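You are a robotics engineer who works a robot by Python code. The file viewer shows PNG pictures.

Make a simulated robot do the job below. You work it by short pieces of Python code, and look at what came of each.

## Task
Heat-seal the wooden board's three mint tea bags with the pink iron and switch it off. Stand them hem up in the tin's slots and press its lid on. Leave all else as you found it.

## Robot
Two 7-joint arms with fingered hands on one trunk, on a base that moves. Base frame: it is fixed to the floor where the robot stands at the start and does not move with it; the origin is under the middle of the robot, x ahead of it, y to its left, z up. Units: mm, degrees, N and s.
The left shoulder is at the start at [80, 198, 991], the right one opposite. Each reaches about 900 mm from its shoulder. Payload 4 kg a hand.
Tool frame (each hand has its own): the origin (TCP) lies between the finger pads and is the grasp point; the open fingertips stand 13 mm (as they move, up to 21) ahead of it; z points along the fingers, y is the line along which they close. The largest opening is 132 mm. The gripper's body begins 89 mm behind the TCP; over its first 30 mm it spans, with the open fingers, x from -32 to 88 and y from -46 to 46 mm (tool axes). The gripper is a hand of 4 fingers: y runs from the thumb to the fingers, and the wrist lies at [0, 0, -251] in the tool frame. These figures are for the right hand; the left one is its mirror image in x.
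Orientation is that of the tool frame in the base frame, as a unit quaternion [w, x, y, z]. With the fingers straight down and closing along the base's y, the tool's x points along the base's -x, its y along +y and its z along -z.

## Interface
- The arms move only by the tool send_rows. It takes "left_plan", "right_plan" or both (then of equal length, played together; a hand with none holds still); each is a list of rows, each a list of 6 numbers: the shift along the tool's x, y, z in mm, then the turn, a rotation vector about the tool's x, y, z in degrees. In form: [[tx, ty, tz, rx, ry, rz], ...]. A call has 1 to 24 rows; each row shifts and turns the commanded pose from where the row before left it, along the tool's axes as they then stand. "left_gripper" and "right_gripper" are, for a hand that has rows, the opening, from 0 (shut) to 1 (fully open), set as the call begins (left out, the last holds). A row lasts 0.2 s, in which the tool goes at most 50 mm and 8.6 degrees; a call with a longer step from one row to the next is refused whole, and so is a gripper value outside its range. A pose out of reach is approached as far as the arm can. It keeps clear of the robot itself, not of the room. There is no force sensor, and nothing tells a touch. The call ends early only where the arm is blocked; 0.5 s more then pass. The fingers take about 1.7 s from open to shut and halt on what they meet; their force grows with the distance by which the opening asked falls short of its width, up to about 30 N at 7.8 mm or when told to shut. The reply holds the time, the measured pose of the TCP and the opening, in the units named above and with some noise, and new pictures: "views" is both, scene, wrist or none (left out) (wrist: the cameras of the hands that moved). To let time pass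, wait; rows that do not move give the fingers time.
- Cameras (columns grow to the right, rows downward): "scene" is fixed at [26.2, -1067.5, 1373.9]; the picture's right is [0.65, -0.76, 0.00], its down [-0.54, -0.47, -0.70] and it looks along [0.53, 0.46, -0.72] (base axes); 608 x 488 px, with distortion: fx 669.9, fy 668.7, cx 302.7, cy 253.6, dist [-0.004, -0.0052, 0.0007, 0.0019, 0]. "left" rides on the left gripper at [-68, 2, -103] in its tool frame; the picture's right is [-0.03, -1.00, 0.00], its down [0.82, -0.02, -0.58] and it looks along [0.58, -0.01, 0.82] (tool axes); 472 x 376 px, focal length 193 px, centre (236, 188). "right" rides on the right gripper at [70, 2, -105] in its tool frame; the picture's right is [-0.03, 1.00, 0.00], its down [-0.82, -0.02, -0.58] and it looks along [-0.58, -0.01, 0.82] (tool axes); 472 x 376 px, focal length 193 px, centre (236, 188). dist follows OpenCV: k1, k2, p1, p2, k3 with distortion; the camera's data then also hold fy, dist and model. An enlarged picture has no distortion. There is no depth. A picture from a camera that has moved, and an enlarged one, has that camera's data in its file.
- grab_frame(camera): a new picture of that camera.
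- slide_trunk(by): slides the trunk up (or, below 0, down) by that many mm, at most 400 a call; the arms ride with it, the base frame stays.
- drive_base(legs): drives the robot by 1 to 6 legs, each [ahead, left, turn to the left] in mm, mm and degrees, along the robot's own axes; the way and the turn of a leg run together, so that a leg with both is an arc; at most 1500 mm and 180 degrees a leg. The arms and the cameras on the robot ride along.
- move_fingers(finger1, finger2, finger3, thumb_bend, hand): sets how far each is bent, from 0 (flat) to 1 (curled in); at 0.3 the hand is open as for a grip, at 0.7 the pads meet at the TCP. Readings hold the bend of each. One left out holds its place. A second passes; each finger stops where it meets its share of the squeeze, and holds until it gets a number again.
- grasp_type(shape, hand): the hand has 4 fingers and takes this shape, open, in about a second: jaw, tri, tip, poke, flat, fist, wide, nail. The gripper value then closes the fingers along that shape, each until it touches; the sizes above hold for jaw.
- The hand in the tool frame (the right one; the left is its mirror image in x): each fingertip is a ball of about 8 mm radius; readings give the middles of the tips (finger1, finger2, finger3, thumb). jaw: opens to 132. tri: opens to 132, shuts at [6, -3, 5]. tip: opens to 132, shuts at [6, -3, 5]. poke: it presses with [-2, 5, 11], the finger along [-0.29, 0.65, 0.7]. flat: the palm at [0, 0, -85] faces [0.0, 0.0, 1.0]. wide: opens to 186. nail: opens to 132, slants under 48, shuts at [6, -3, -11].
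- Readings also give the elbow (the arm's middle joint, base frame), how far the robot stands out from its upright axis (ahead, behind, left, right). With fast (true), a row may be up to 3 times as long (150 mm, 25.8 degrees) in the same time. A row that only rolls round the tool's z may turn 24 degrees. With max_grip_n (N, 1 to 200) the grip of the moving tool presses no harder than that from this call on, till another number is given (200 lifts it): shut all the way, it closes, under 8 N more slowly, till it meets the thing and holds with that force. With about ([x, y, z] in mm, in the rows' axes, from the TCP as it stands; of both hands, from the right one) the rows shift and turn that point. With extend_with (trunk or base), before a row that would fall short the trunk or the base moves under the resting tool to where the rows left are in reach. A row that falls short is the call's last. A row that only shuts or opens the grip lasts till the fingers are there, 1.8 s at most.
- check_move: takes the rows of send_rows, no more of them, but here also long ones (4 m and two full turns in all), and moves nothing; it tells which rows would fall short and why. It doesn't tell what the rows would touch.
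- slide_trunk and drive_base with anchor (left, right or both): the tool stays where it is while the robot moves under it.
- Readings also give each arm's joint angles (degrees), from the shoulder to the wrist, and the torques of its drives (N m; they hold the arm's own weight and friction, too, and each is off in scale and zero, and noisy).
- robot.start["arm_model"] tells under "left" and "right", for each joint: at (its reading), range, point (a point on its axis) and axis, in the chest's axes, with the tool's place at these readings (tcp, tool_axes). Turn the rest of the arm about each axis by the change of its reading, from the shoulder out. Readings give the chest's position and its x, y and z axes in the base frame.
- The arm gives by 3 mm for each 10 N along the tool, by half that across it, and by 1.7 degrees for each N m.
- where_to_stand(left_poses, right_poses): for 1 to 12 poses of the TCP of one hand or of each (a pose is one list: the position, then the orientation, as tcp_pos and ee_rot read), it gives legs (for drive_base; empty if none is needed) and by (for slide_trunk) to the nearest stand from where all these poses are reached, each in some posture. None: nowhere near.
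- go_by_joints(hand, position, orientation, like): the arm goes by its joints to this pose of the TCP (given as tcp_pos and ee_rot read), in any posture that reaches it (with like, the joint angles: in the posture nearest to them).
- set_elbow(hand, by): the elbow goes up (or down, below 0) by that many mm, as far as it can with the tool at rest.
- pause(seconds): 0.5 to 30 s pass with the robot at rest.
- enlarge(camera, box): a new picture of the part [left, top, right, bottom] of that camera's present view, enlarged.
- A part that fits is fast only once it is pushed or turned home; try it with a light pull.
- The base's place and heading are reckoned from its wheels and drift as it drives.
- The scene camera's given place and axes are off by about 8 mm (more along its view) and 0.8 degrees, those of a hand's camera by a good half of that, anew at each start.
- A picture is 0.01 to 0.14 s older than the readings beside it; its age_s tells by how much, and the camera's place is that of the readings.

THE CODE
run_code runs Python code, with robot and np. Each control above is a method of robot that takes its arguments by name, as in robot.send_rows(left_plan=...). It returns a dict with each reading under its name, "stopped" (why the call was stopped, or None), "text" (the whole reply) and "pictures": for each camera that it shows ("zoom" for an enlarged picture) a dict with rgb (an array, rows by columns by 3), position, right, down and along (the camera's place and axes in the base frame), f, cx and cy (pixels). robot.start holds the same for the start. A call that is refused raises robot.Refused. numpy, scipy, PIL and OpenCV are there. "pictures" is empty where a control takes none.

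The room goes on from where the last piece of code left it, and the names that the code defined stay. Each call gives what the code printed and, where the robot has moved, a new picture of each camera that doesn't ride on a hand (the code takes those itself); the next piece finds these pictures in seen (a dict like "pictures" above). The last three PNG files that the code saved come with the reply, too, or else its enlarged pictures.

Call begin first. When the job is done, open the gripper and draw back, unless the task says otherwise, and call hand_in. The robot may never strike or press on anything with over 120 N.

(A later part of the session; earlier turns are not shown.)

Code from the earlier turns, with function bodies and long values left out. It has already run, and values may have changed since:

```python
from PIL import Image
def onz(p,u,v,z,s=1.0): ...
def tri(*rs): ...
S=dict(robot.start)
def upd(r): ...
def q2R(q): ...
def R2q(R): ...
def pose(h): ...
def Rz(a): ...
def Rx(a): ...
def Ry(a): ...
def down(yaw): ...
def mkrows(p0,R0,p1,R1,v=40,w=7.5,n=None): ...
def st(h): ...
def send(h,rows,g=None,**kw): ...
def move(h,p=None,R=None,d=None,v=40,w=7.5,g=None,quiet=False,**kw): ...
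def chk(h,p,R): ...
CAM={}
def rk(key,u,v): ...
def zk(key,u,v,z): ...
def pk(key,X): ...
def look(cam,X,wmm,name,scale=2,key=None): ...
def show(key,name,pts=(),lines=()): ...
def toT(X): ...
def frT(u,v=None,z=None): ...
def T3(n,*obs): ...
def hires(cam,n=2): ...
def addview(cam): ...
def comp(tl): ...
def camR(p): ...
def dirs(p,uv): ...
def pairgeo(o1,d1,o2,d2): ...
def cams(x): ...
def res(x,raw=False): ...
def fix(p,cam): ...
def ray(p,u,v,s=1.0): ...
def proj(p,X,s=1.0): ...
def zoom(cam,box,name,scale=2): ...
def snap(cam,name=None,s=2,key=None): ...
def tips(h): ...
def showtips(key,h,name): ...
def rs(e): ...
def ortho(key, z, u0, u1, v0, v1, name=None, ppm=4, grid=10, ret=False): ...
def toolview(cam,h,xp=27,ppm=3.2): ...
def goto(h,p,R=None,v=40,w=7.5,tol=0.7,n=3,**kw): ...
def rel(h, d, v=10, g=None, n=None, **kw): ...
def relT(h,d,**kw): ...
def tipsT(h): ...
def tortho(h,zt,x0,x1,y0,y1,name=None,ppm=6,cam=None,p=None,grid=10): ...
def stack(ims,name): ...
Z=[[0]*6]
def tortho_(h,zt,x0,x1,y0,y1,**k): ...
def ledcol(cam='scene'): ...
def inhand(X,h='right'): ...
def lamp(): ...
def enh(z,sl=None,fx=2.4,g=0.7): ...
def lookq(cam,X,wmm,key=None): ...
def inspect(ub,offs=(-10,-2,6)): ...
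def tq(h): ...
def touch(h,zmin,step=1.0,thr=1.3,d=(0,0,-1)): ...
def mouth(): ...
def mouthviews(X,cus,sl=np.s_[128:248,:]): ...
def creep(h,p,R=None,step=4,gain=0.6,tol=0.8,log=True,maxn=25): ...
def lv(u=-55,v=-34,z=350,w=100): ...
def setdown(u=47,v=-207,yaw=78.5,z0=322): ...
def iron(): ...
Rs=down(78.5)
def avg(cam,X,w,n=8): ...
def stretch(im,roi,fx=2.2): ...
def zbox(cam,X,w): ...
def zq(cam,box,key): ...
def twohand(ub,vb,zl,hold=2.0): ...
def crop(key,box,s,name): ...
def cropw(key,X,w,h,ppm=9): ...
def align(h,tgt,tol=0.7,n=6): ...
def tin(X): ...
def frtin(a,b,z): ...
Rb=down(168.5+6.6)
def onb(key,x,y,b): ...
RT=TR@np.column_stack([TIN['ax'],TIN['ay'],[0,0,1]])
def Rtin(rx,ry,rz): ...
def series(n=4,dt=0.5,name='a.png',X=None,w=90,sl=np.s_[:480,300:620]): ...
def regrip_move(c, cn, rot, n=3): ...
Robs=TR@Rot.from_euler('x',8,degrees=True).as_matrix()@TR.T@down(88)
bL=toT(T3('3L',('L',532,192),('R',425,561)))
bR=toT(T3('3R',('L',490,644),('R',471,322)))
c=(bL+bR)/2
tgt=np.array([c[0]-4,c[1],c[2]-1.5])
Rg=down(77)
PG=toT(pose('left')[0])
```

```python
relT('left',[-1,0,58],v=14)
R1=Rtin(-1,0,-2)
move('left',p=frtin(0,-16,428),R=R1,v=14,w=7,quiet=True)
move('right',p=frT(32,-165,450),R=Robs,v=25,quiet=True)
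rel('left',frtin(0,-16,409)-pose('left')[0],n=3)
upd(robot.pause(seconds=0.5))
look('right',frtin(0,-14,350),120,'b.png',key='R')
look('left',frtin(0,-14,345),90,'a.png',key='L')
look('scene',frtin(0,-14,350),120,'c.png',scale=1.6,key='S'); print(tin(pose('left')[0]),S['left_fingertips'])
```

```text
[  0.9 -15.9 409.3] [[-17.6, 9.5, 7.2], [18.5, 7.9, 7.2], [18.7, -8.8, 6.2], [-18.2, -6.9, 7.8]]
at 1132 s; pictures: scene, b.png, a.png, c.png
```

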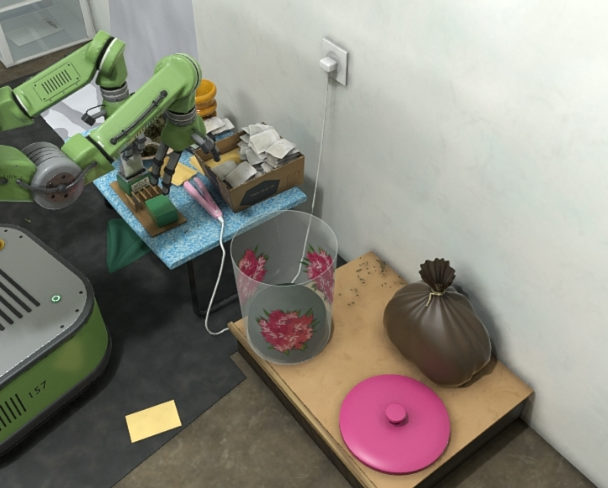

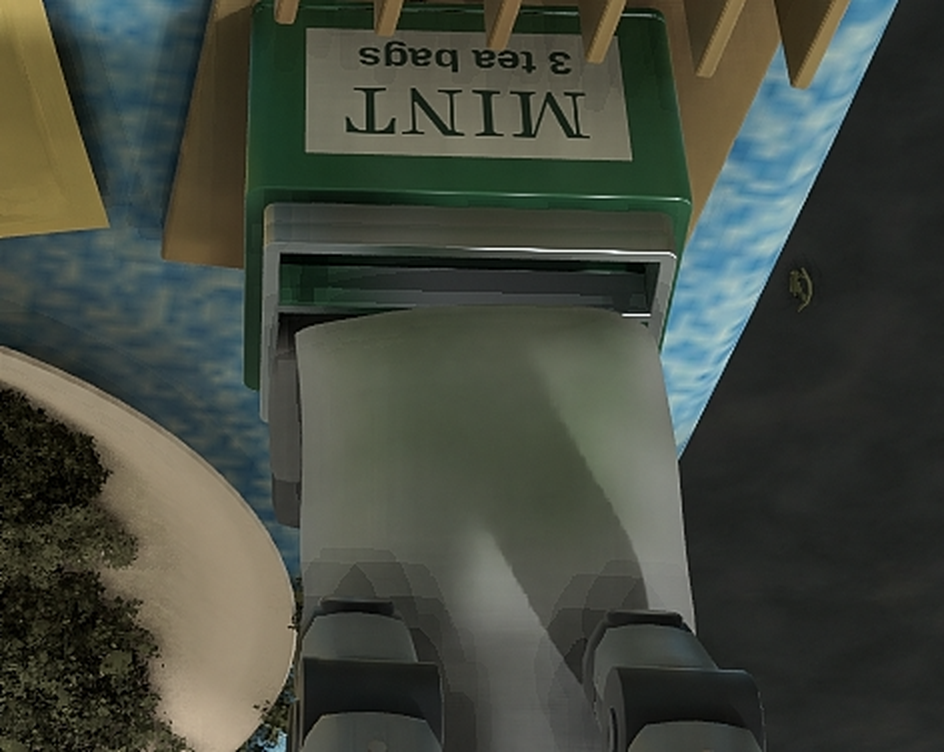

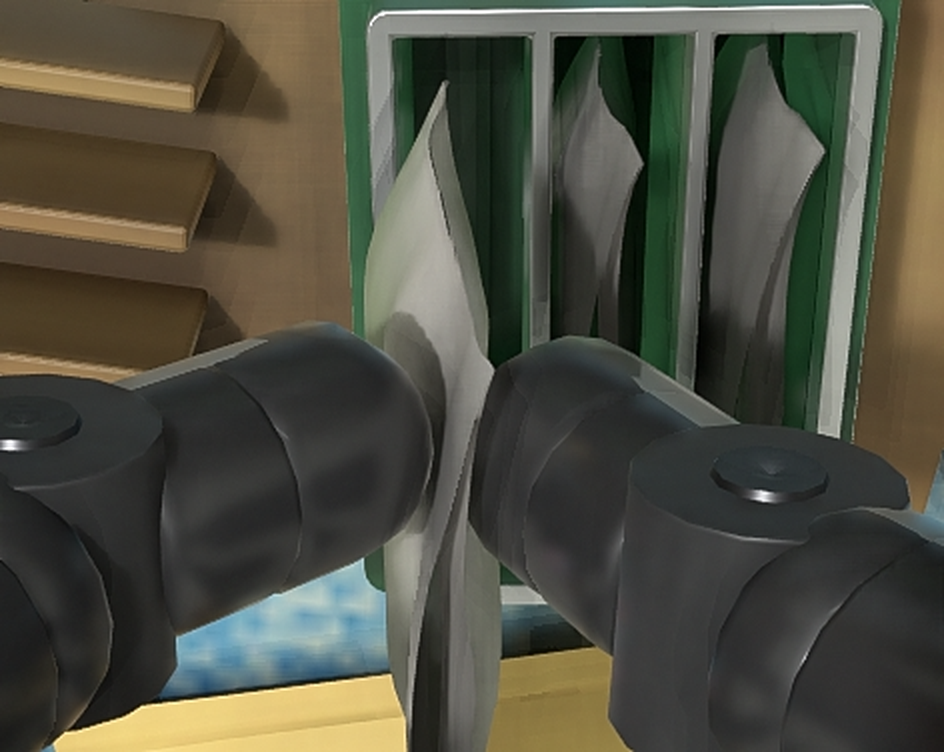

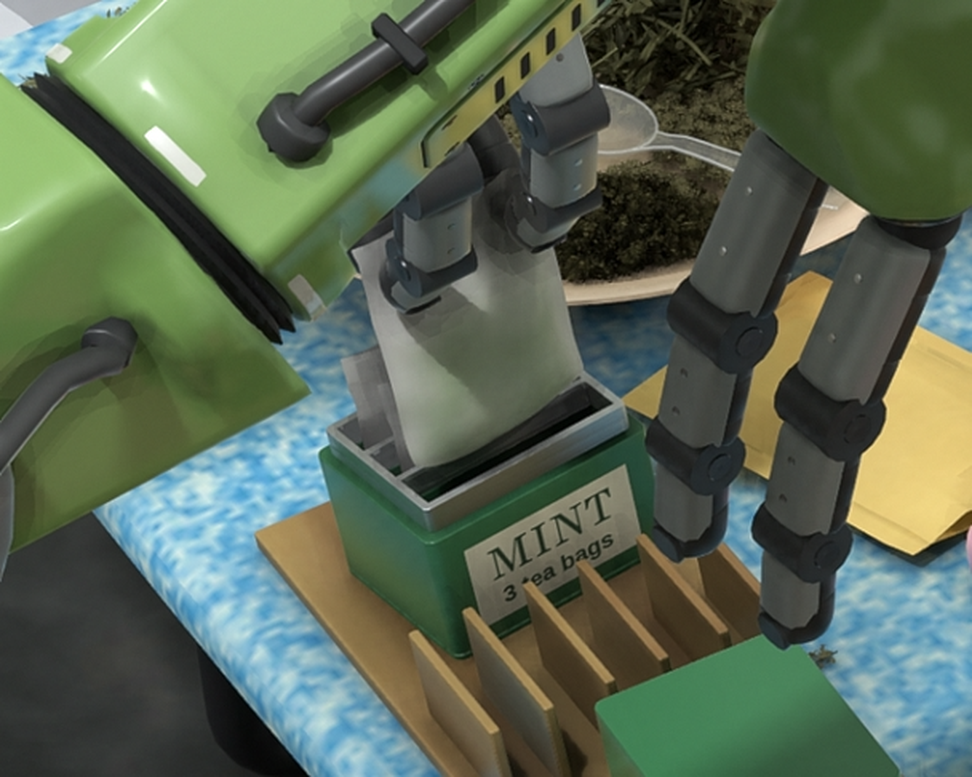

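```python
n_=tin(T3('near',('L',445,81),('S',415,467),('R',647,328))); f_=tin(T3('far',('R',296,332),('S',582,372))); print(n_,f_)
c=(n_+f_)/2; P=tin(pose('left')[0]); tgt=P+np.array([-c[0],-13.6-c[1],0])
for i in range(4):
    e=tgt-tin(pose('left')[0])
    if abs(e[0])<0.8 and abs(e[1])<1.2: break
    rel('left',RT@(e*np.array([.75,.75,0])),n=1)
print(tin(pose('left')[0]),tgt)
rel('left',[0,0,-(c[2]-326)],n=5)
look('left',frtin(0,-14,340),90,'a.png',key='L'); look('right',frtin(0,-14,345),120,'b.png',key='R'); look('scene',frtin(0,-14,350),120,'c.png',scale=1.6,key='S'); print(tin(pose('left')[0]))
```

```text
near [691.9  99.  341.9] T [-44.1  25.7 341.9] [0.7, 0.4, 0.8]
far [745.3  97.7 341.6] T [  8.5  35.1 341.6] [0.4, 0.4]
[-26.6 -16.4 341.9] [ 26.7 -13.1 341.6]
[  0.9 -15.9 409.3] [  0.9 -14.8 409.3]
[  1.1 -14.7 393.9]
at 1140 s; pictures: scene, a.png, b.png, c.png
```

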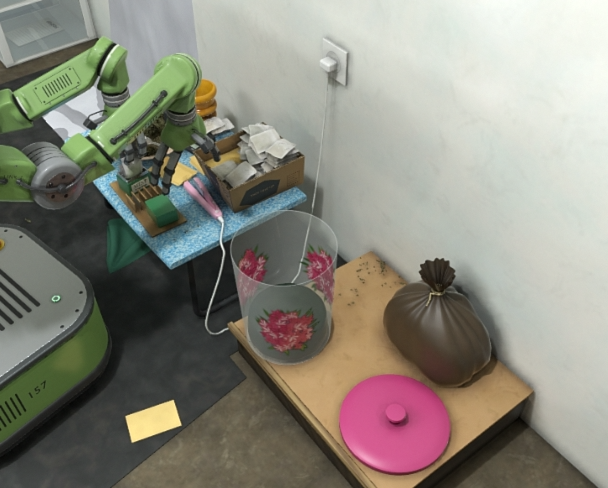

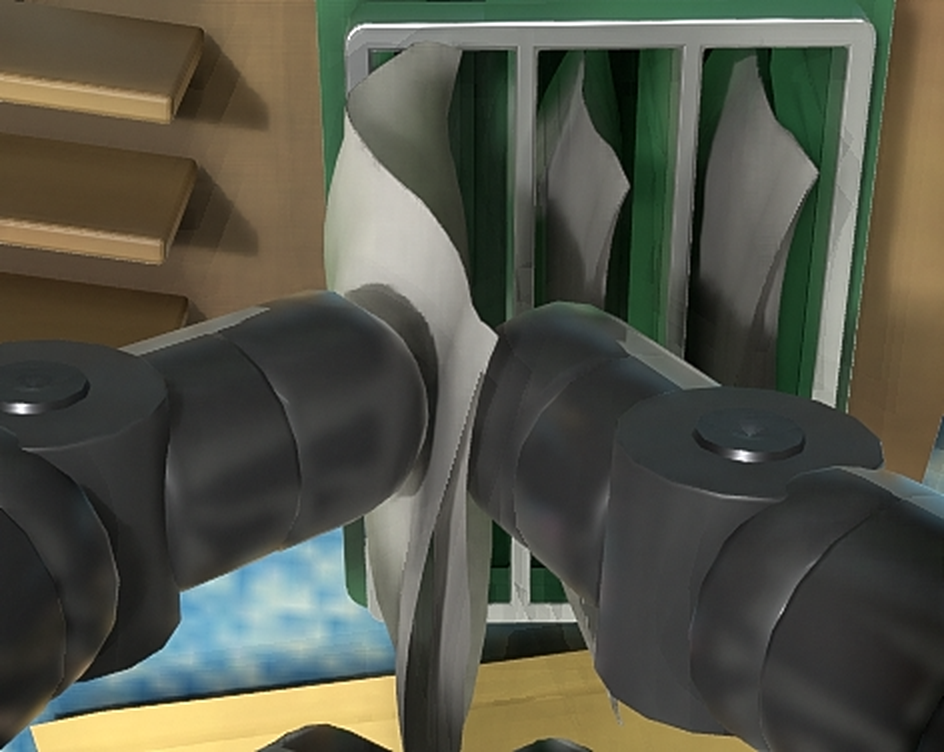

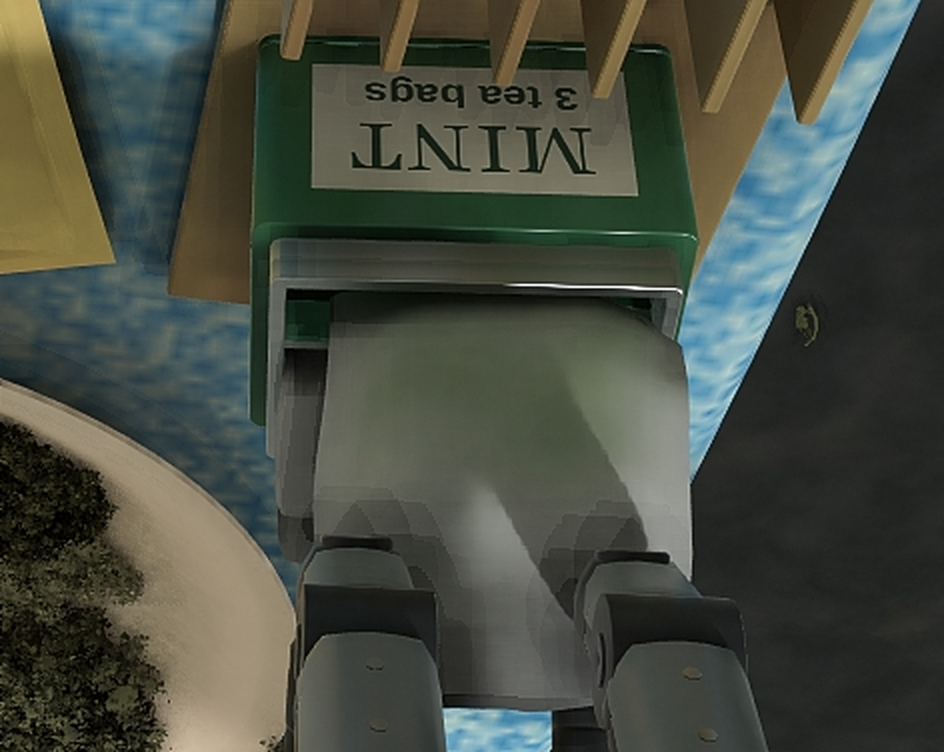

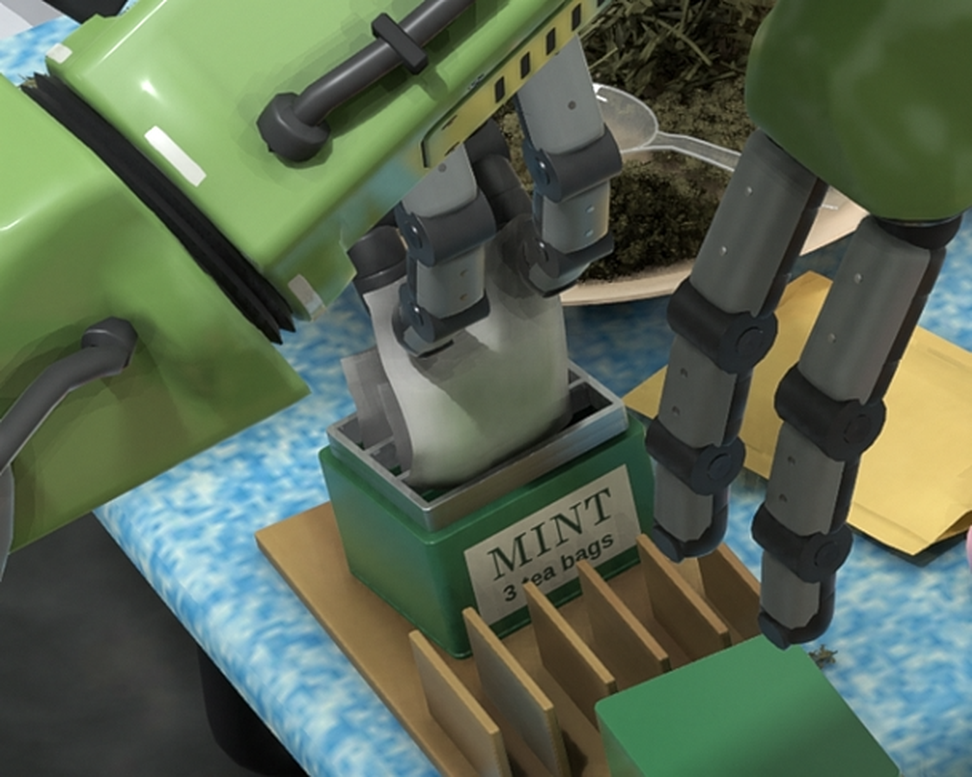

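```python
rel('left',RT@np.array([1.5,1.0,13]),n=4)
look('left',frtin(0,-14,340),90,'a.png',key='L'); look('right',frtin(0,-14,345),120,'b.png',key='R'); look('scene',frtin(0,-14,350),120,'c.png',scale=1.6,key='S'); print(tin(pose('left')[0]))
```

```text
[  2.5 -14.1 407.1]
at 1148 s; pictures: scene, a.png, b.png, c.png
```

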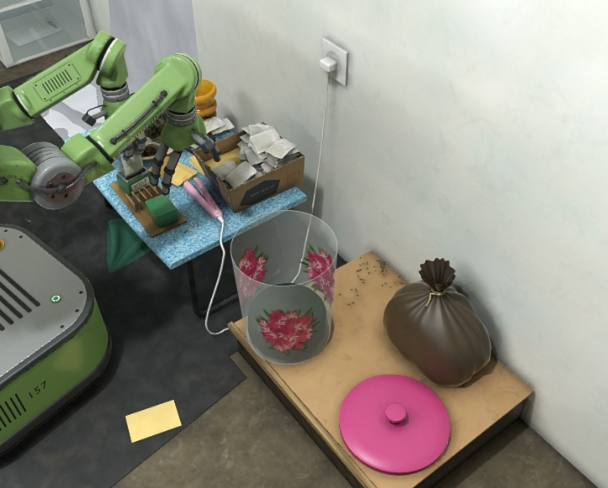

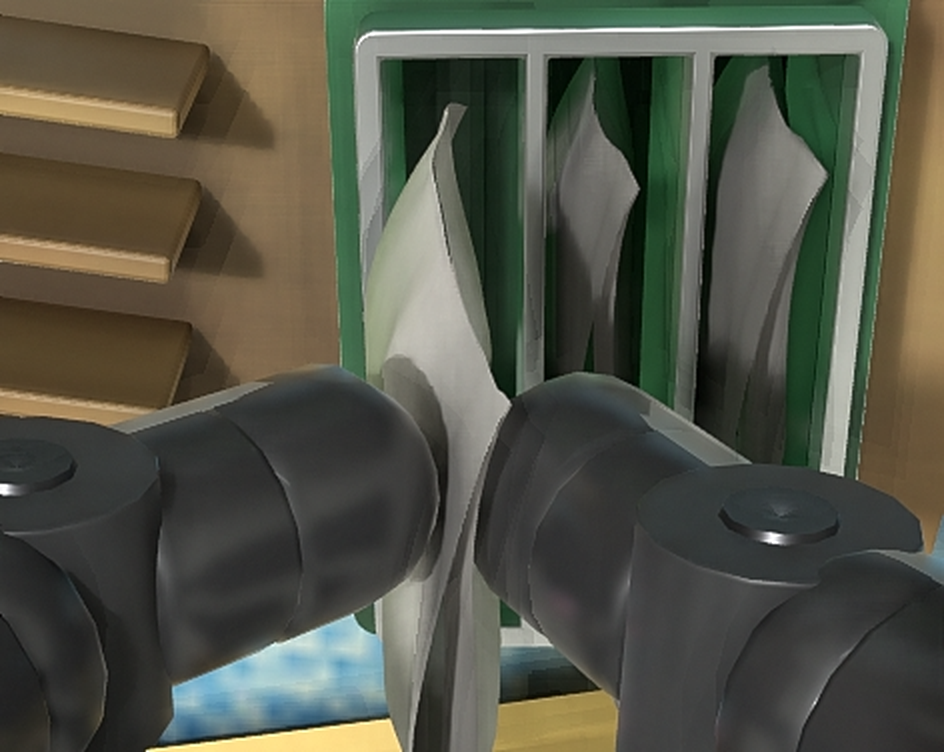

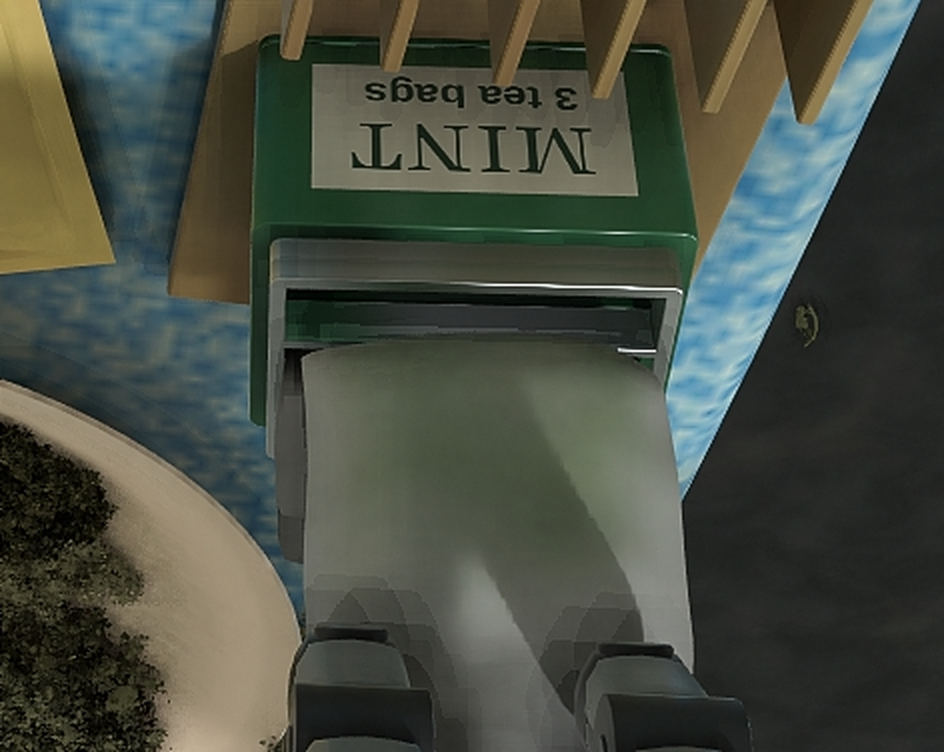

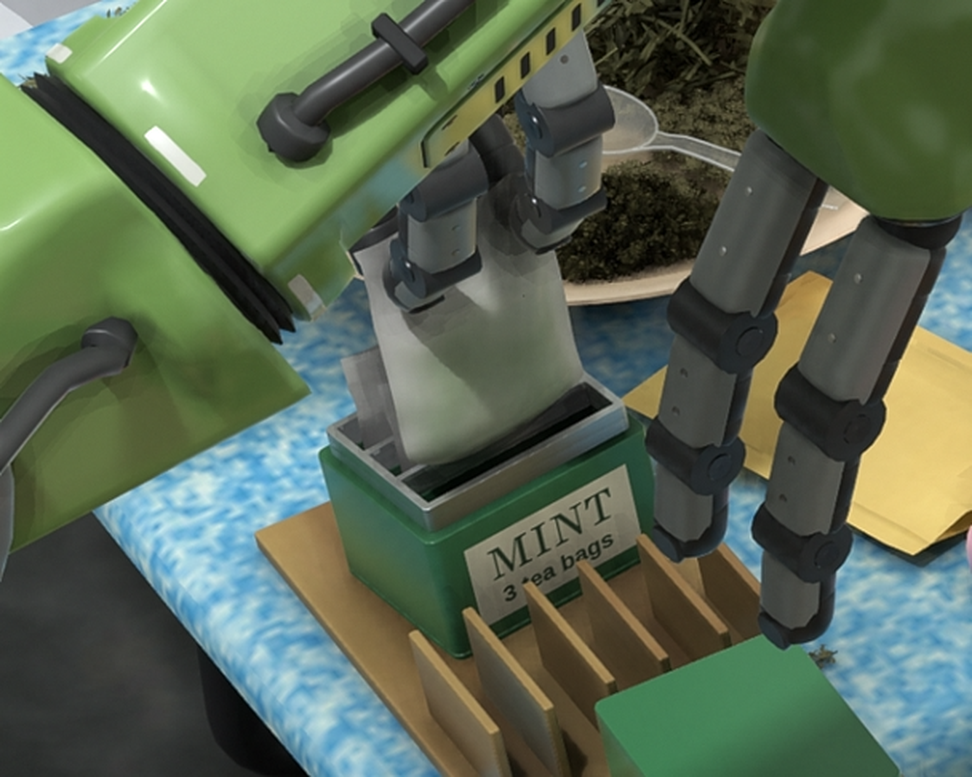

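```python
n_=tin(T3('near',('L',458,104),('S',411,462),('R',655,375))); f_=tin(T3('far',('R',302,356),('S',583,374))); print(n_,f_)
tilt=np.degrees(np.arctan2(f_[2]-n_[2],f_[0]-n_[0])); print(tilt)
n_[1]=(n_[1]+f_[1])/2
regrip_move(n_,[-22.5,-13.2,340],[1.5,-(8-tilt),-1.5],n=4)
rel('left',[0,0,-9],n=3)
look('left',frtin(0,-14,340),90,'a.png',key='L'); look('right',frtin(0,-14,345),120,'b.png',key='R'); look('scene',frtin(0,-14,350),120,'c.png',scale=1.6,key='S'); print(tin(pose('left')[0]))
```

```text
near [692.1  99.9 343.3] T [-44.1  26.6 343.3] [0.4, 0.7, 0.4]
far [745.4  97.6 340.2] T [  8.6  35.  340.2] [0.2, 0.2]
[-26.5 -15.5 343.3] [ 26.8 -13.2 340.2]
-3.3286499917212464
[ -6.1 -15.9 399.9]
at 1153 s; pictures: scene, a.png, b.png, c.png
```

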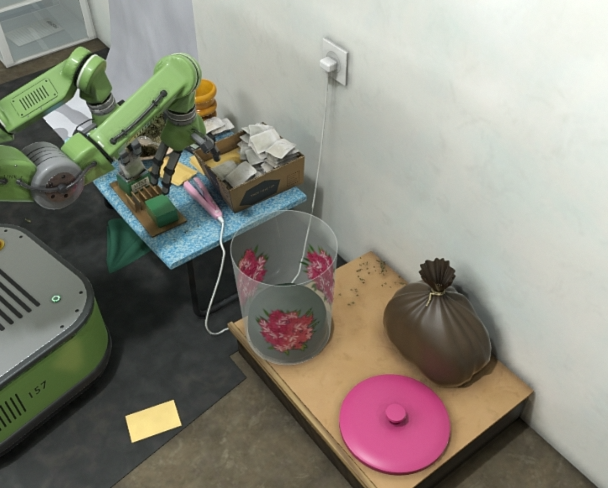

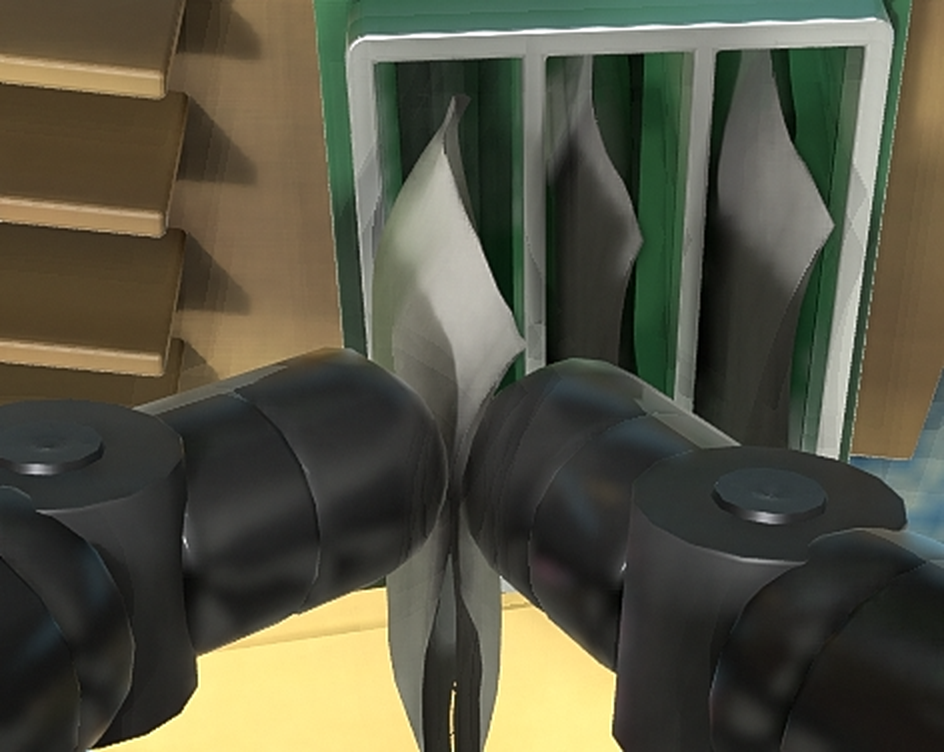

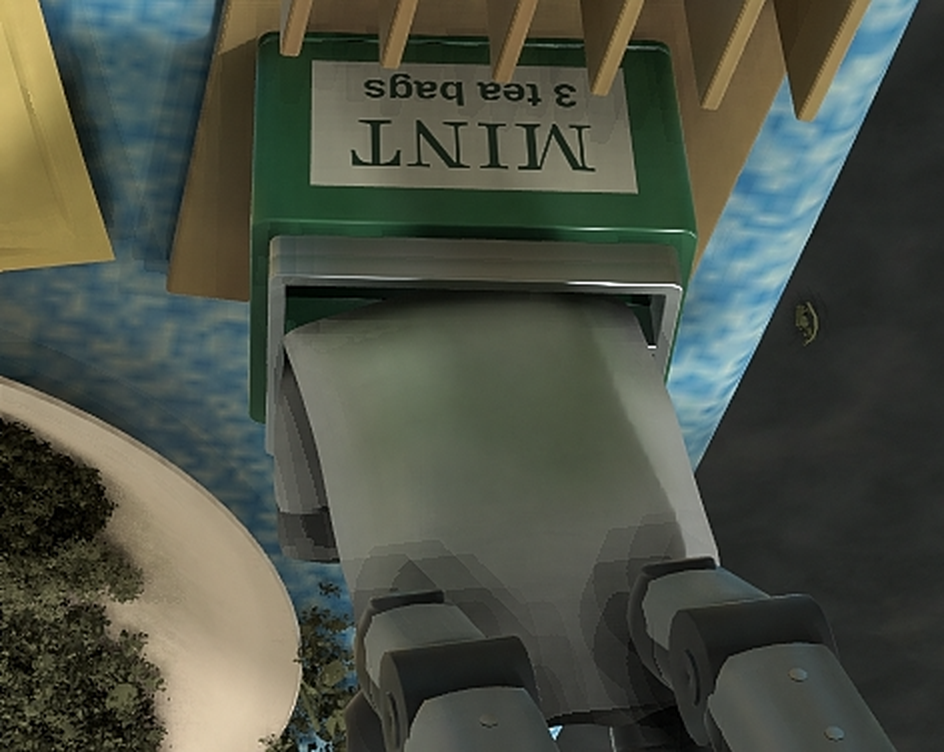

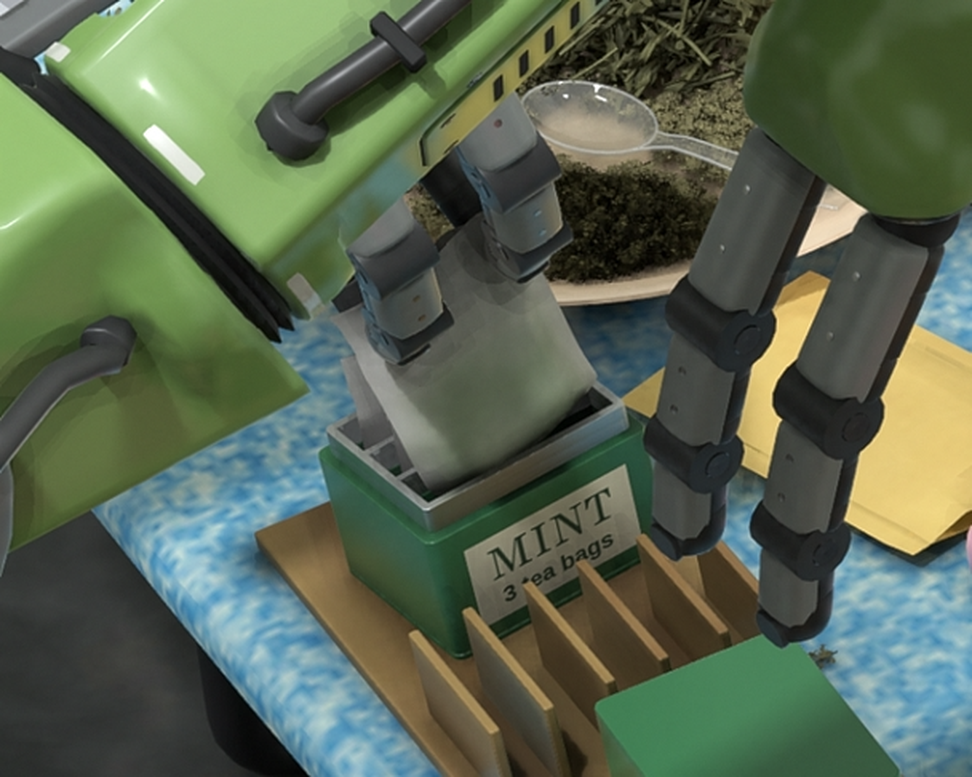

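```python
n_=tin(T3('near',('L',460,96),('S',430,491),('R',632,310))); f_=tin(T3('far',('R',285,336),('S',597,378))); print(n_,f_)
P=tin(pose('left')[0]); tgt=P+np.array([24.8-f_[0],1.8,0])
for i in range(4):
    e=tgt-tin(pose('left')[0])
    if abs(e[0])<0.8 and abs(e[1])<1.2: break
    rel('left',RT@(e*np.array([.8,.8,0])),n=1)
print(tin(pose('left')[0]),tgt)
regrip_move([-27.5,-14,334],[-27.3,-14,329],[0,6,0],n=4)
look('left',frtin(0,-14,340),90,'a.png',key='L'); look('right',frtin(0,-14,345),120,'b.png',key='R'); look('scene',frtin(0,-14,350),120,'c.png',scale=1.6,key='S'); print(tin(pose('left')[0]))
```

```text
near [694.6 100.3 331.5] T [-41.7  27.5 331.5] [0.2, 0.1, 0.1]
far [747.7  95.1 338.9] T [ 11.4  33.  338.9] [0.1, 0.1]
[-24.  -14.8 331.5] [ 29.3 -15.5 338.9]
[-10.  -14.  398.4] [-10.6 -14.1 399.9]
[ -3.7 -12.5 392.3]
at 1156 s; pictures: scene, a.png, b.png, c.png
```

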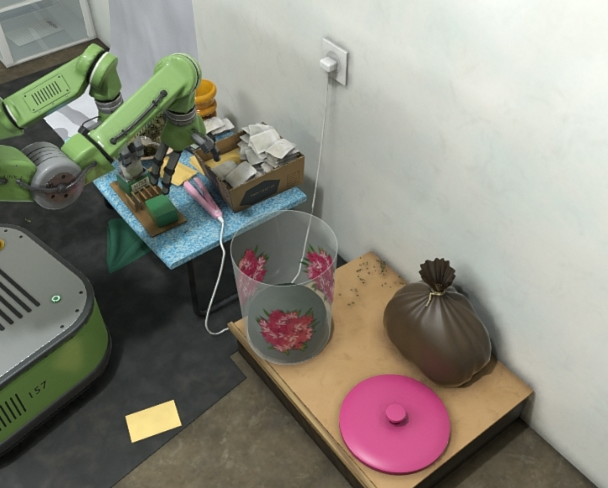

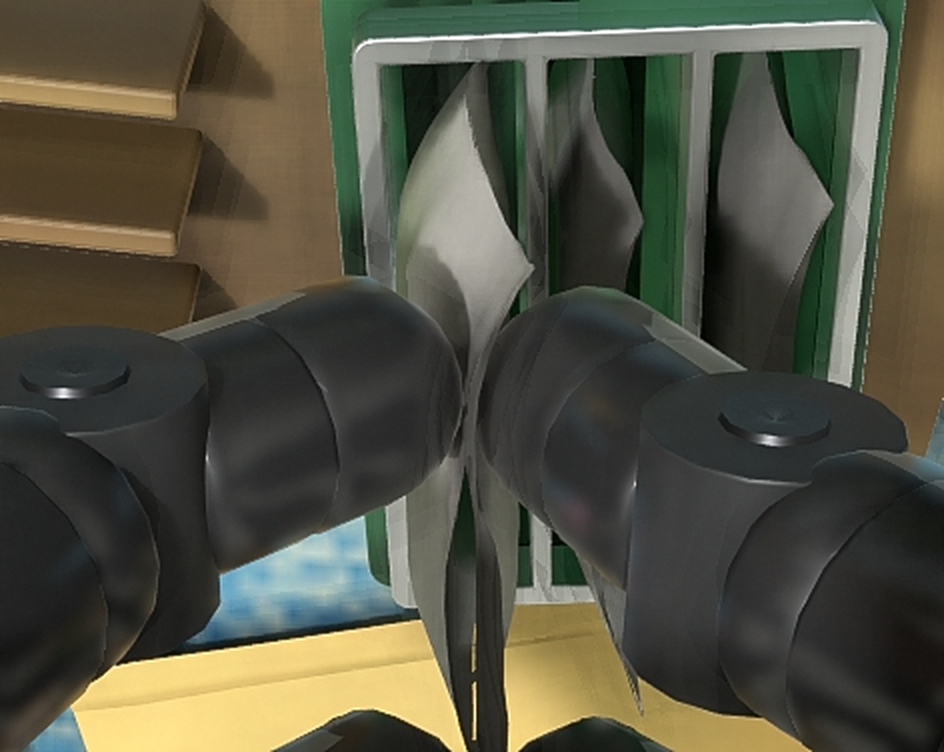

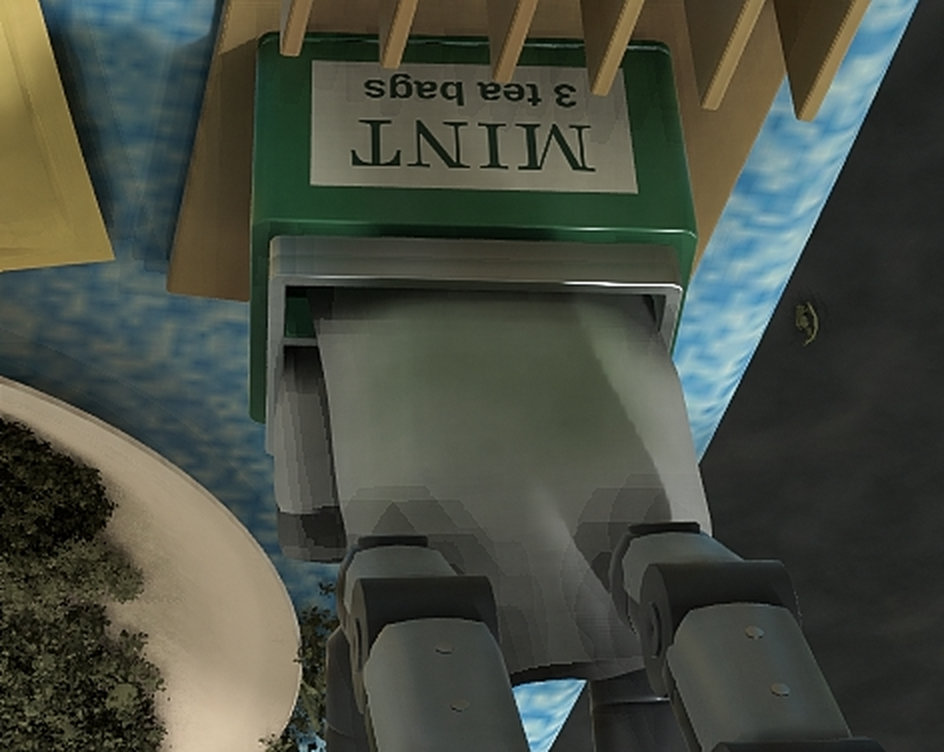

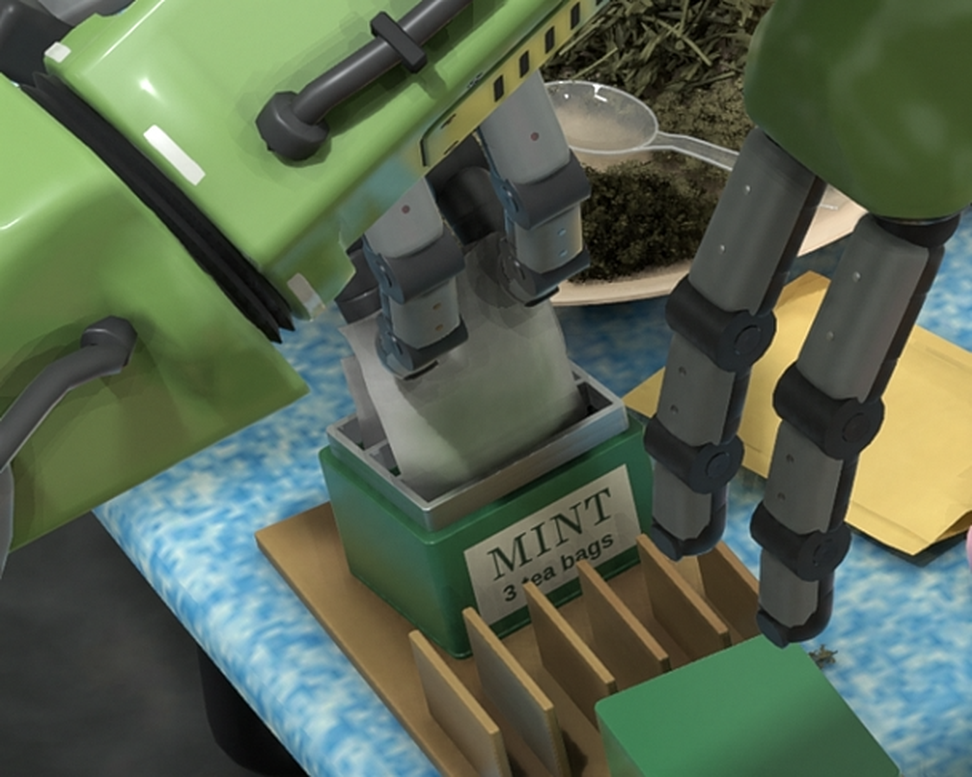

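```python
regrip_move([0,-14,326],[1.2,-15,322],[0,3.5,0],n=3)
P=tin(pose('left')[0]); rel('left',RT@np.array([np.clip(1.8-P[0],-2,2),-14.6-P[1],377.5-P[2]]),n=4)
print(tin(pose('left')[0]),[tin(x) for x in tips('left')])
look('left',frtin(0,-14,340),90,'a.png',key='L'); look('right',frtin(0,-14,345),120,'b.png',key='R'); look('scene',frtin(0,-14,350),120,'c.png',scale=1.6,key='S')
```

```text
[  3.1 -15.1 377.9] [array([-15.1, -22.7, 370. ]), array([ 21.3, -24.1, 371.2]), array([ 21.2,  -6.5, 372.6]), array([-14.7,  -7.4, 369.8])]
at 1159 s; pictures: scene, a.png, b.png, c.png
```

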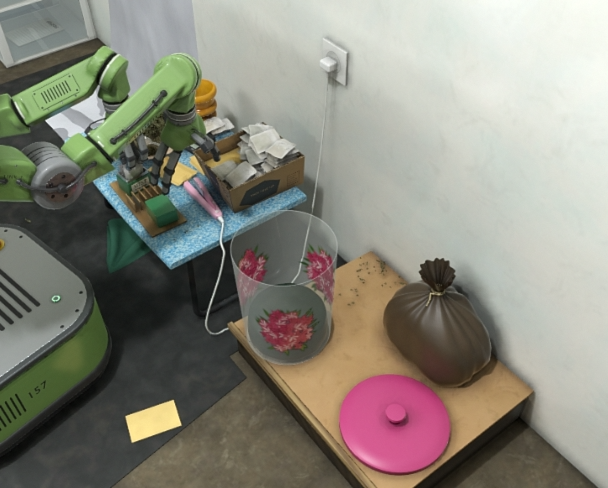

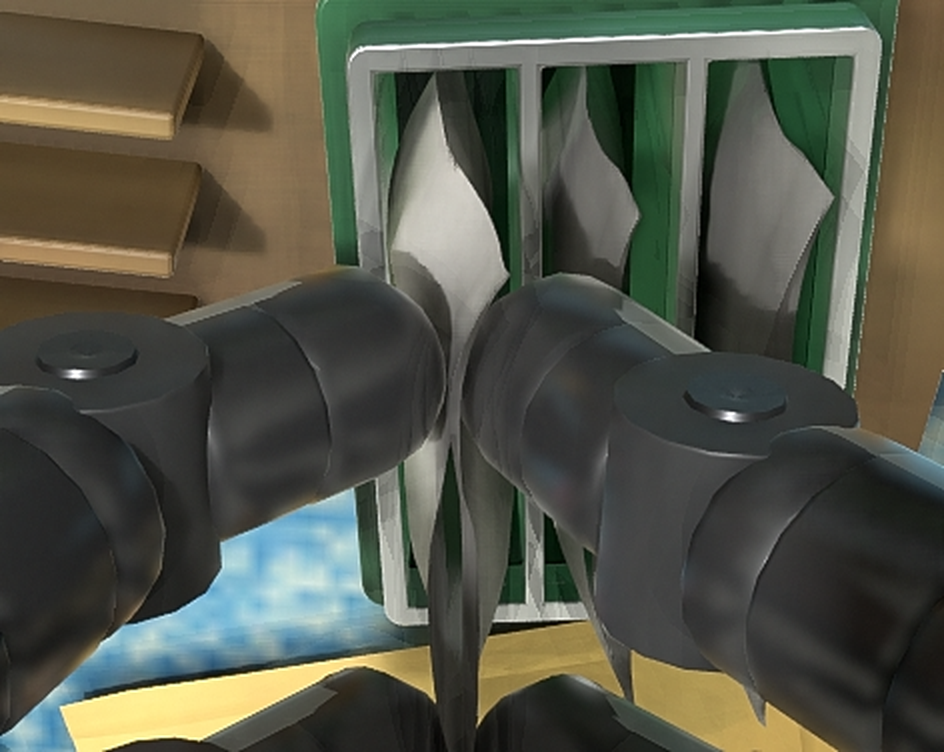

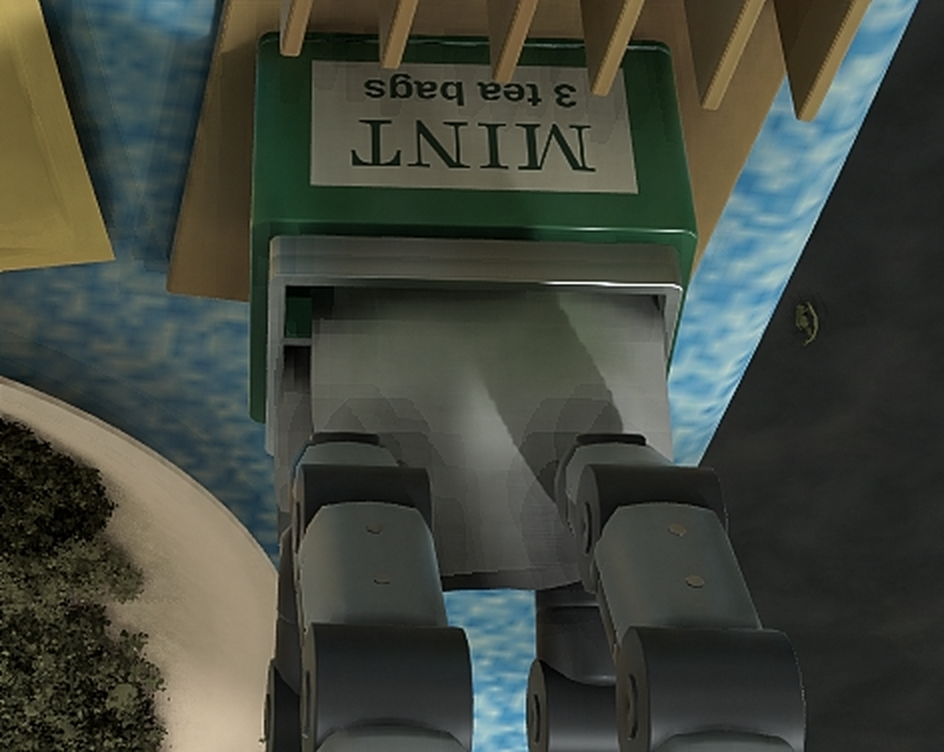

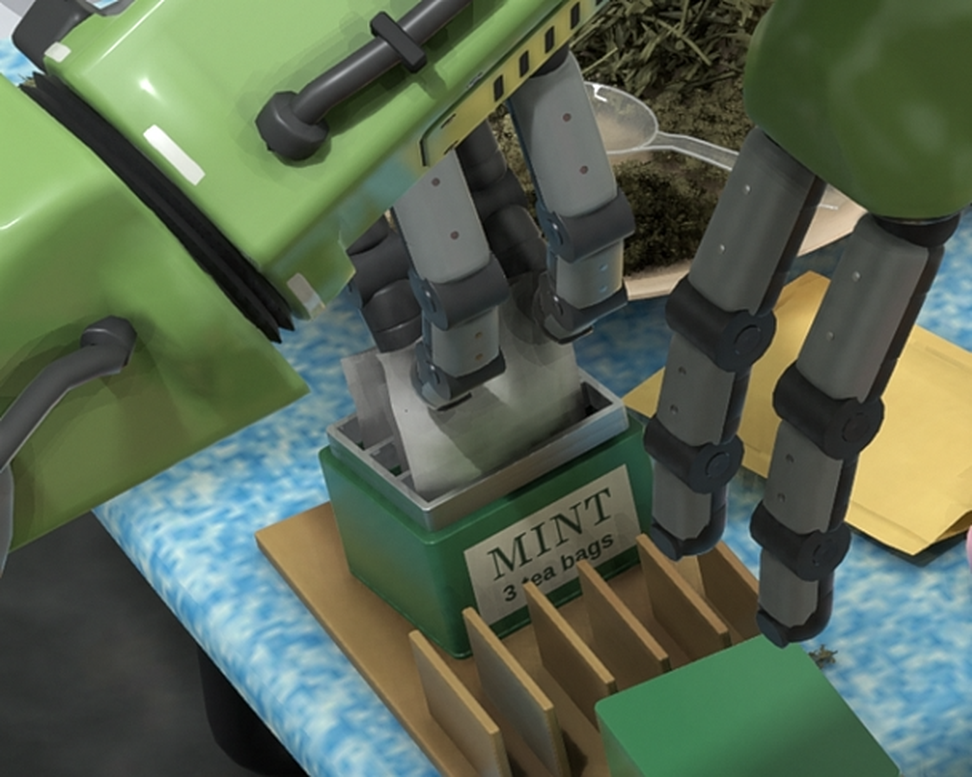

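```python
rel('left',RT@np.array([1.0,0,-1.5]),n=1)
send('left',Z,g=0.12,max_grip_n=200); upd(robot.pause(seconds=0.8)); st('left')
rel('left',[0,0,30],v=8)
move('left',p=frtin(-10,0,420),R=Rb,v=15,g=0.6,quiet=True)
look('left',frtin(0,0,340),100,'a.png',key='L'); look('right',frtin(0,0,345),120,'b.png',key='R'); look('scene',frtin(0,0,345),120,'c.png',scale=1.6,key='S'); print(tin(pose('left')[0]))
```

```text
left t=1161.7 p [722.4  97.9 376.2] z [0.032, 0.002, -0.999] yaw 171.6 open 15.6 J [-27.5, 15.1, 8.9, 82.7, 130.2, 132.6, 59.9]
[ -9.6   0.7 421.2]
at 1164 s; pictures: scene, a.png, b.png, c.png
```

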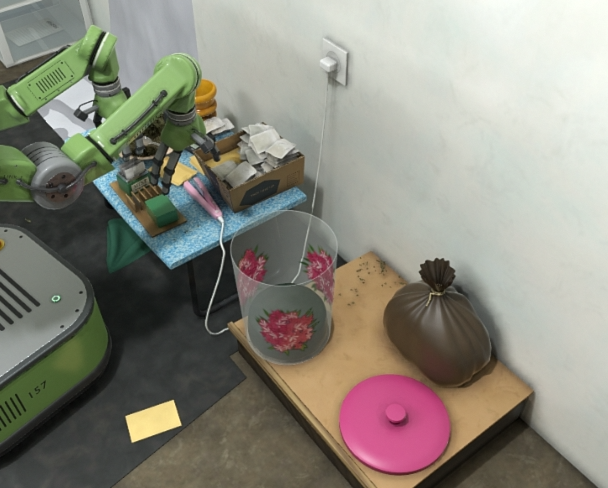

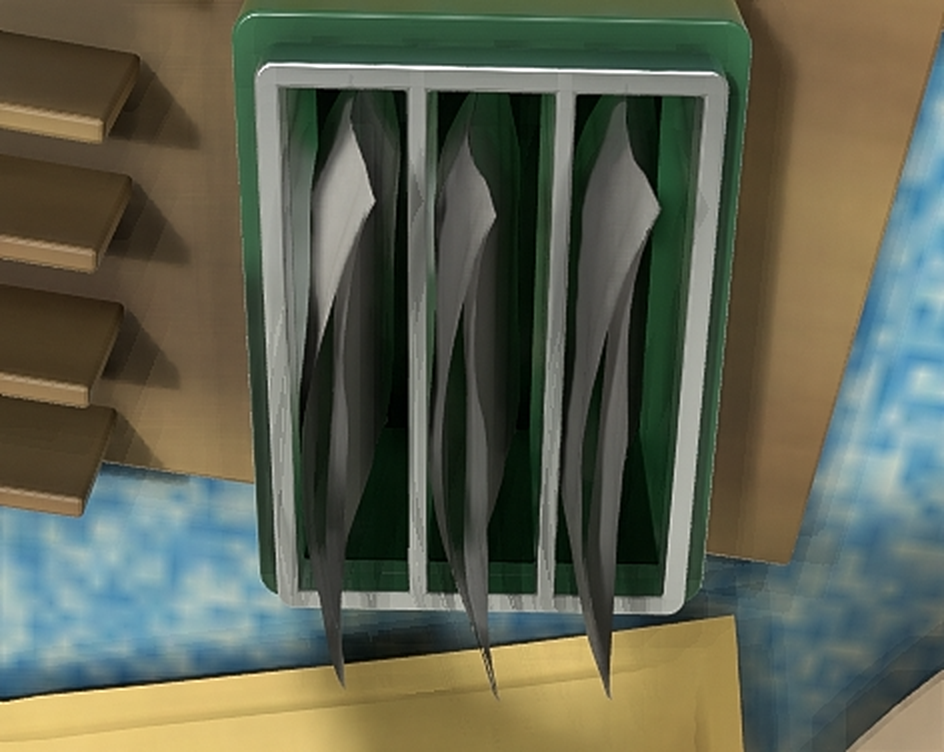

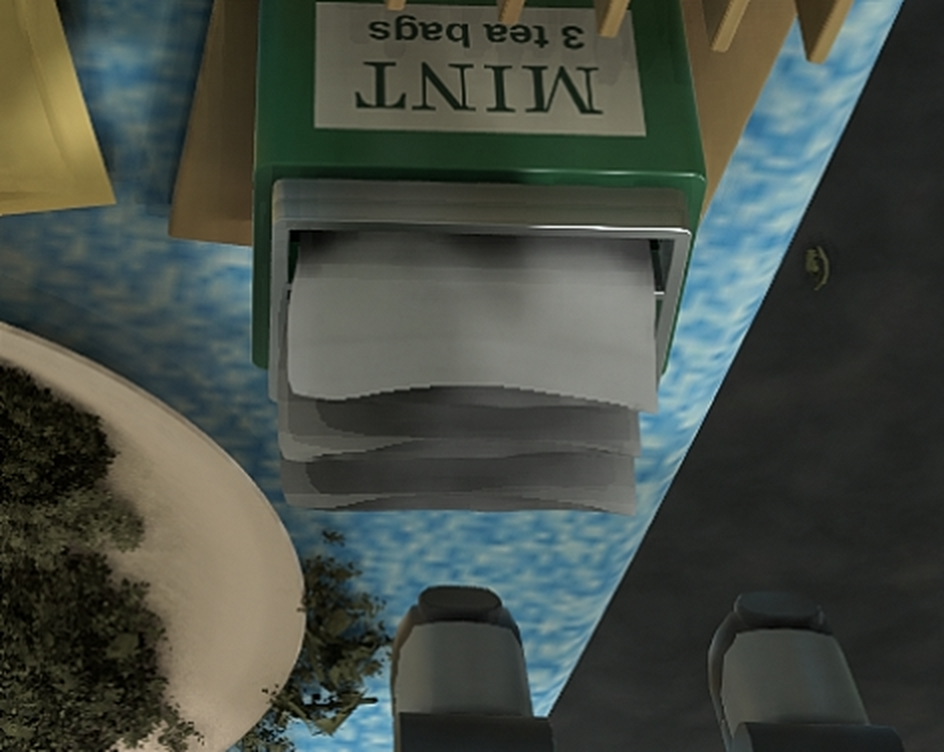

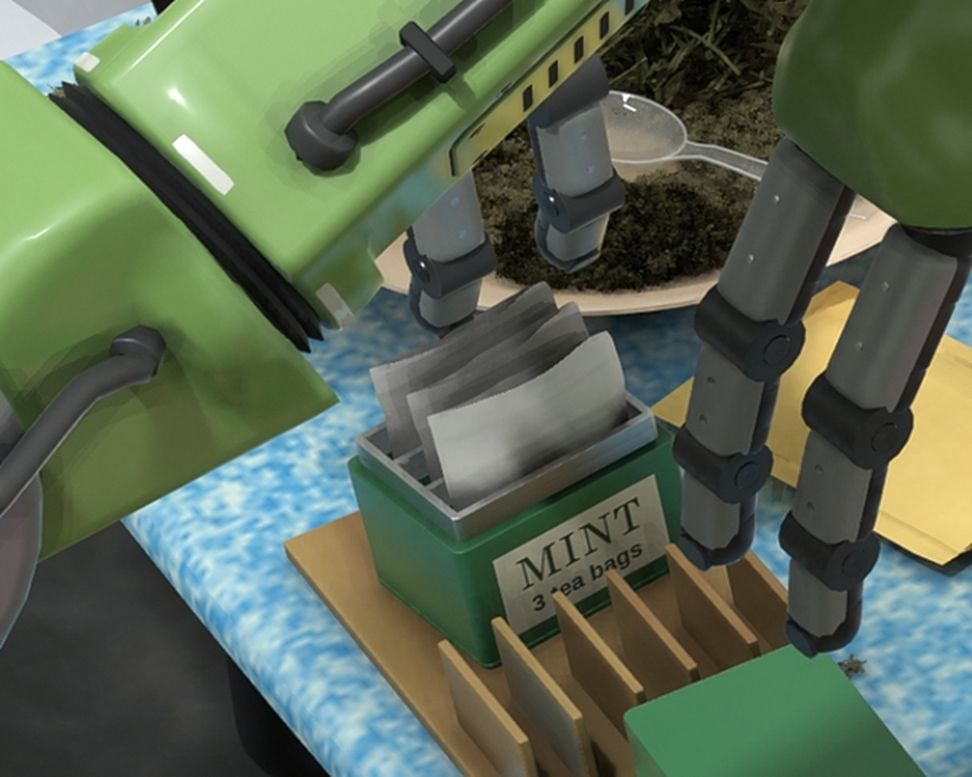

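```python
A=T3('tip+u',('Ra',474,595),('La',492,172)); B=T3('tip-u',('Ra',524,595),('La',434,172)); C=T3('rear',('Ra',474,211),('La',464,686))
Lc_=T3('Lcorner',('Ra',497,552),('La',458,190)); print(toT(CAM['Ra']['position']),toT(CAM['La']['position']))
zt=355
for y in (200,250,300,330,380,450,500,550): print(y,toT(zk('Ra',497,y,zt)), 'mm/px',np.linalg.norm(zk('Ra',497,y,zt)-zk('Ra',498,y,zt)).round(3))
def cropk(key,box,s):
    z=CAM[key]; im=Image.fromarray(z['rgb']); b=[x/z['s'] for x in box]
    im=np.array(im.resize((int((box[2]-box[0])*s[0]),int((box[3]-box[1])*s[1])),Image.BICUBIC,box=b)); m=np.percentile(im,99)
    return np.clip(255*(im/m)**0.7,0,255).astype(np.uint8)
Image.fromarray(np.hstack([cropk('Ra',[455,0,545,620],(6,1.5)),cropk('Rc',[450,0,540,620],(6,1.5))])).save('a.png')
Image.fromarray(np.hstack([cropk('La',[410,40,510,720],(5.5,1.4)),cropk('Lc',[440,0,540,680],(5.5,1.4))])).save('b.png')
```

```text
tip+u [672.2  73.5 361.3] T [-58.3  -3.2 361.3] [0.1, 0.1]
tip-u [667.4  74.4 361.5] T [-63.2  -3.3 361.5] [0.0, 0.0]
rear [660.   16.5 361.1] T [-58.9 -61.5 361.1] [0.1, 0.1]
Lcorner [669.1  71.1 358.6] T [-60.9  -6.2 358.6] [0.3, 0.3]
[ -57.7 -189.4  464.4] [-62.4  56.2 488.1]
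200 [-60.9 -55.4 355. ] mm/px 0.087
250 [-60.9 -48.6 355. ] mm/px 0.089
300 [-60.8 -41.5 355. ] mm/px 0.091
330 [-60.8 -37.1 355. ] mm/px 0.093
380 [-60.8 -29.4 355. ] mm/px 0.095
450 [-60.8 -18.1 355. ] mm/px 0.098
500 [-60.7  -9.4 355. ] mm/px 0.101
550 [-60.7  -0.3 355. ] mm/px 0.104
at 1164 s; pictures: a.png, b.png
```

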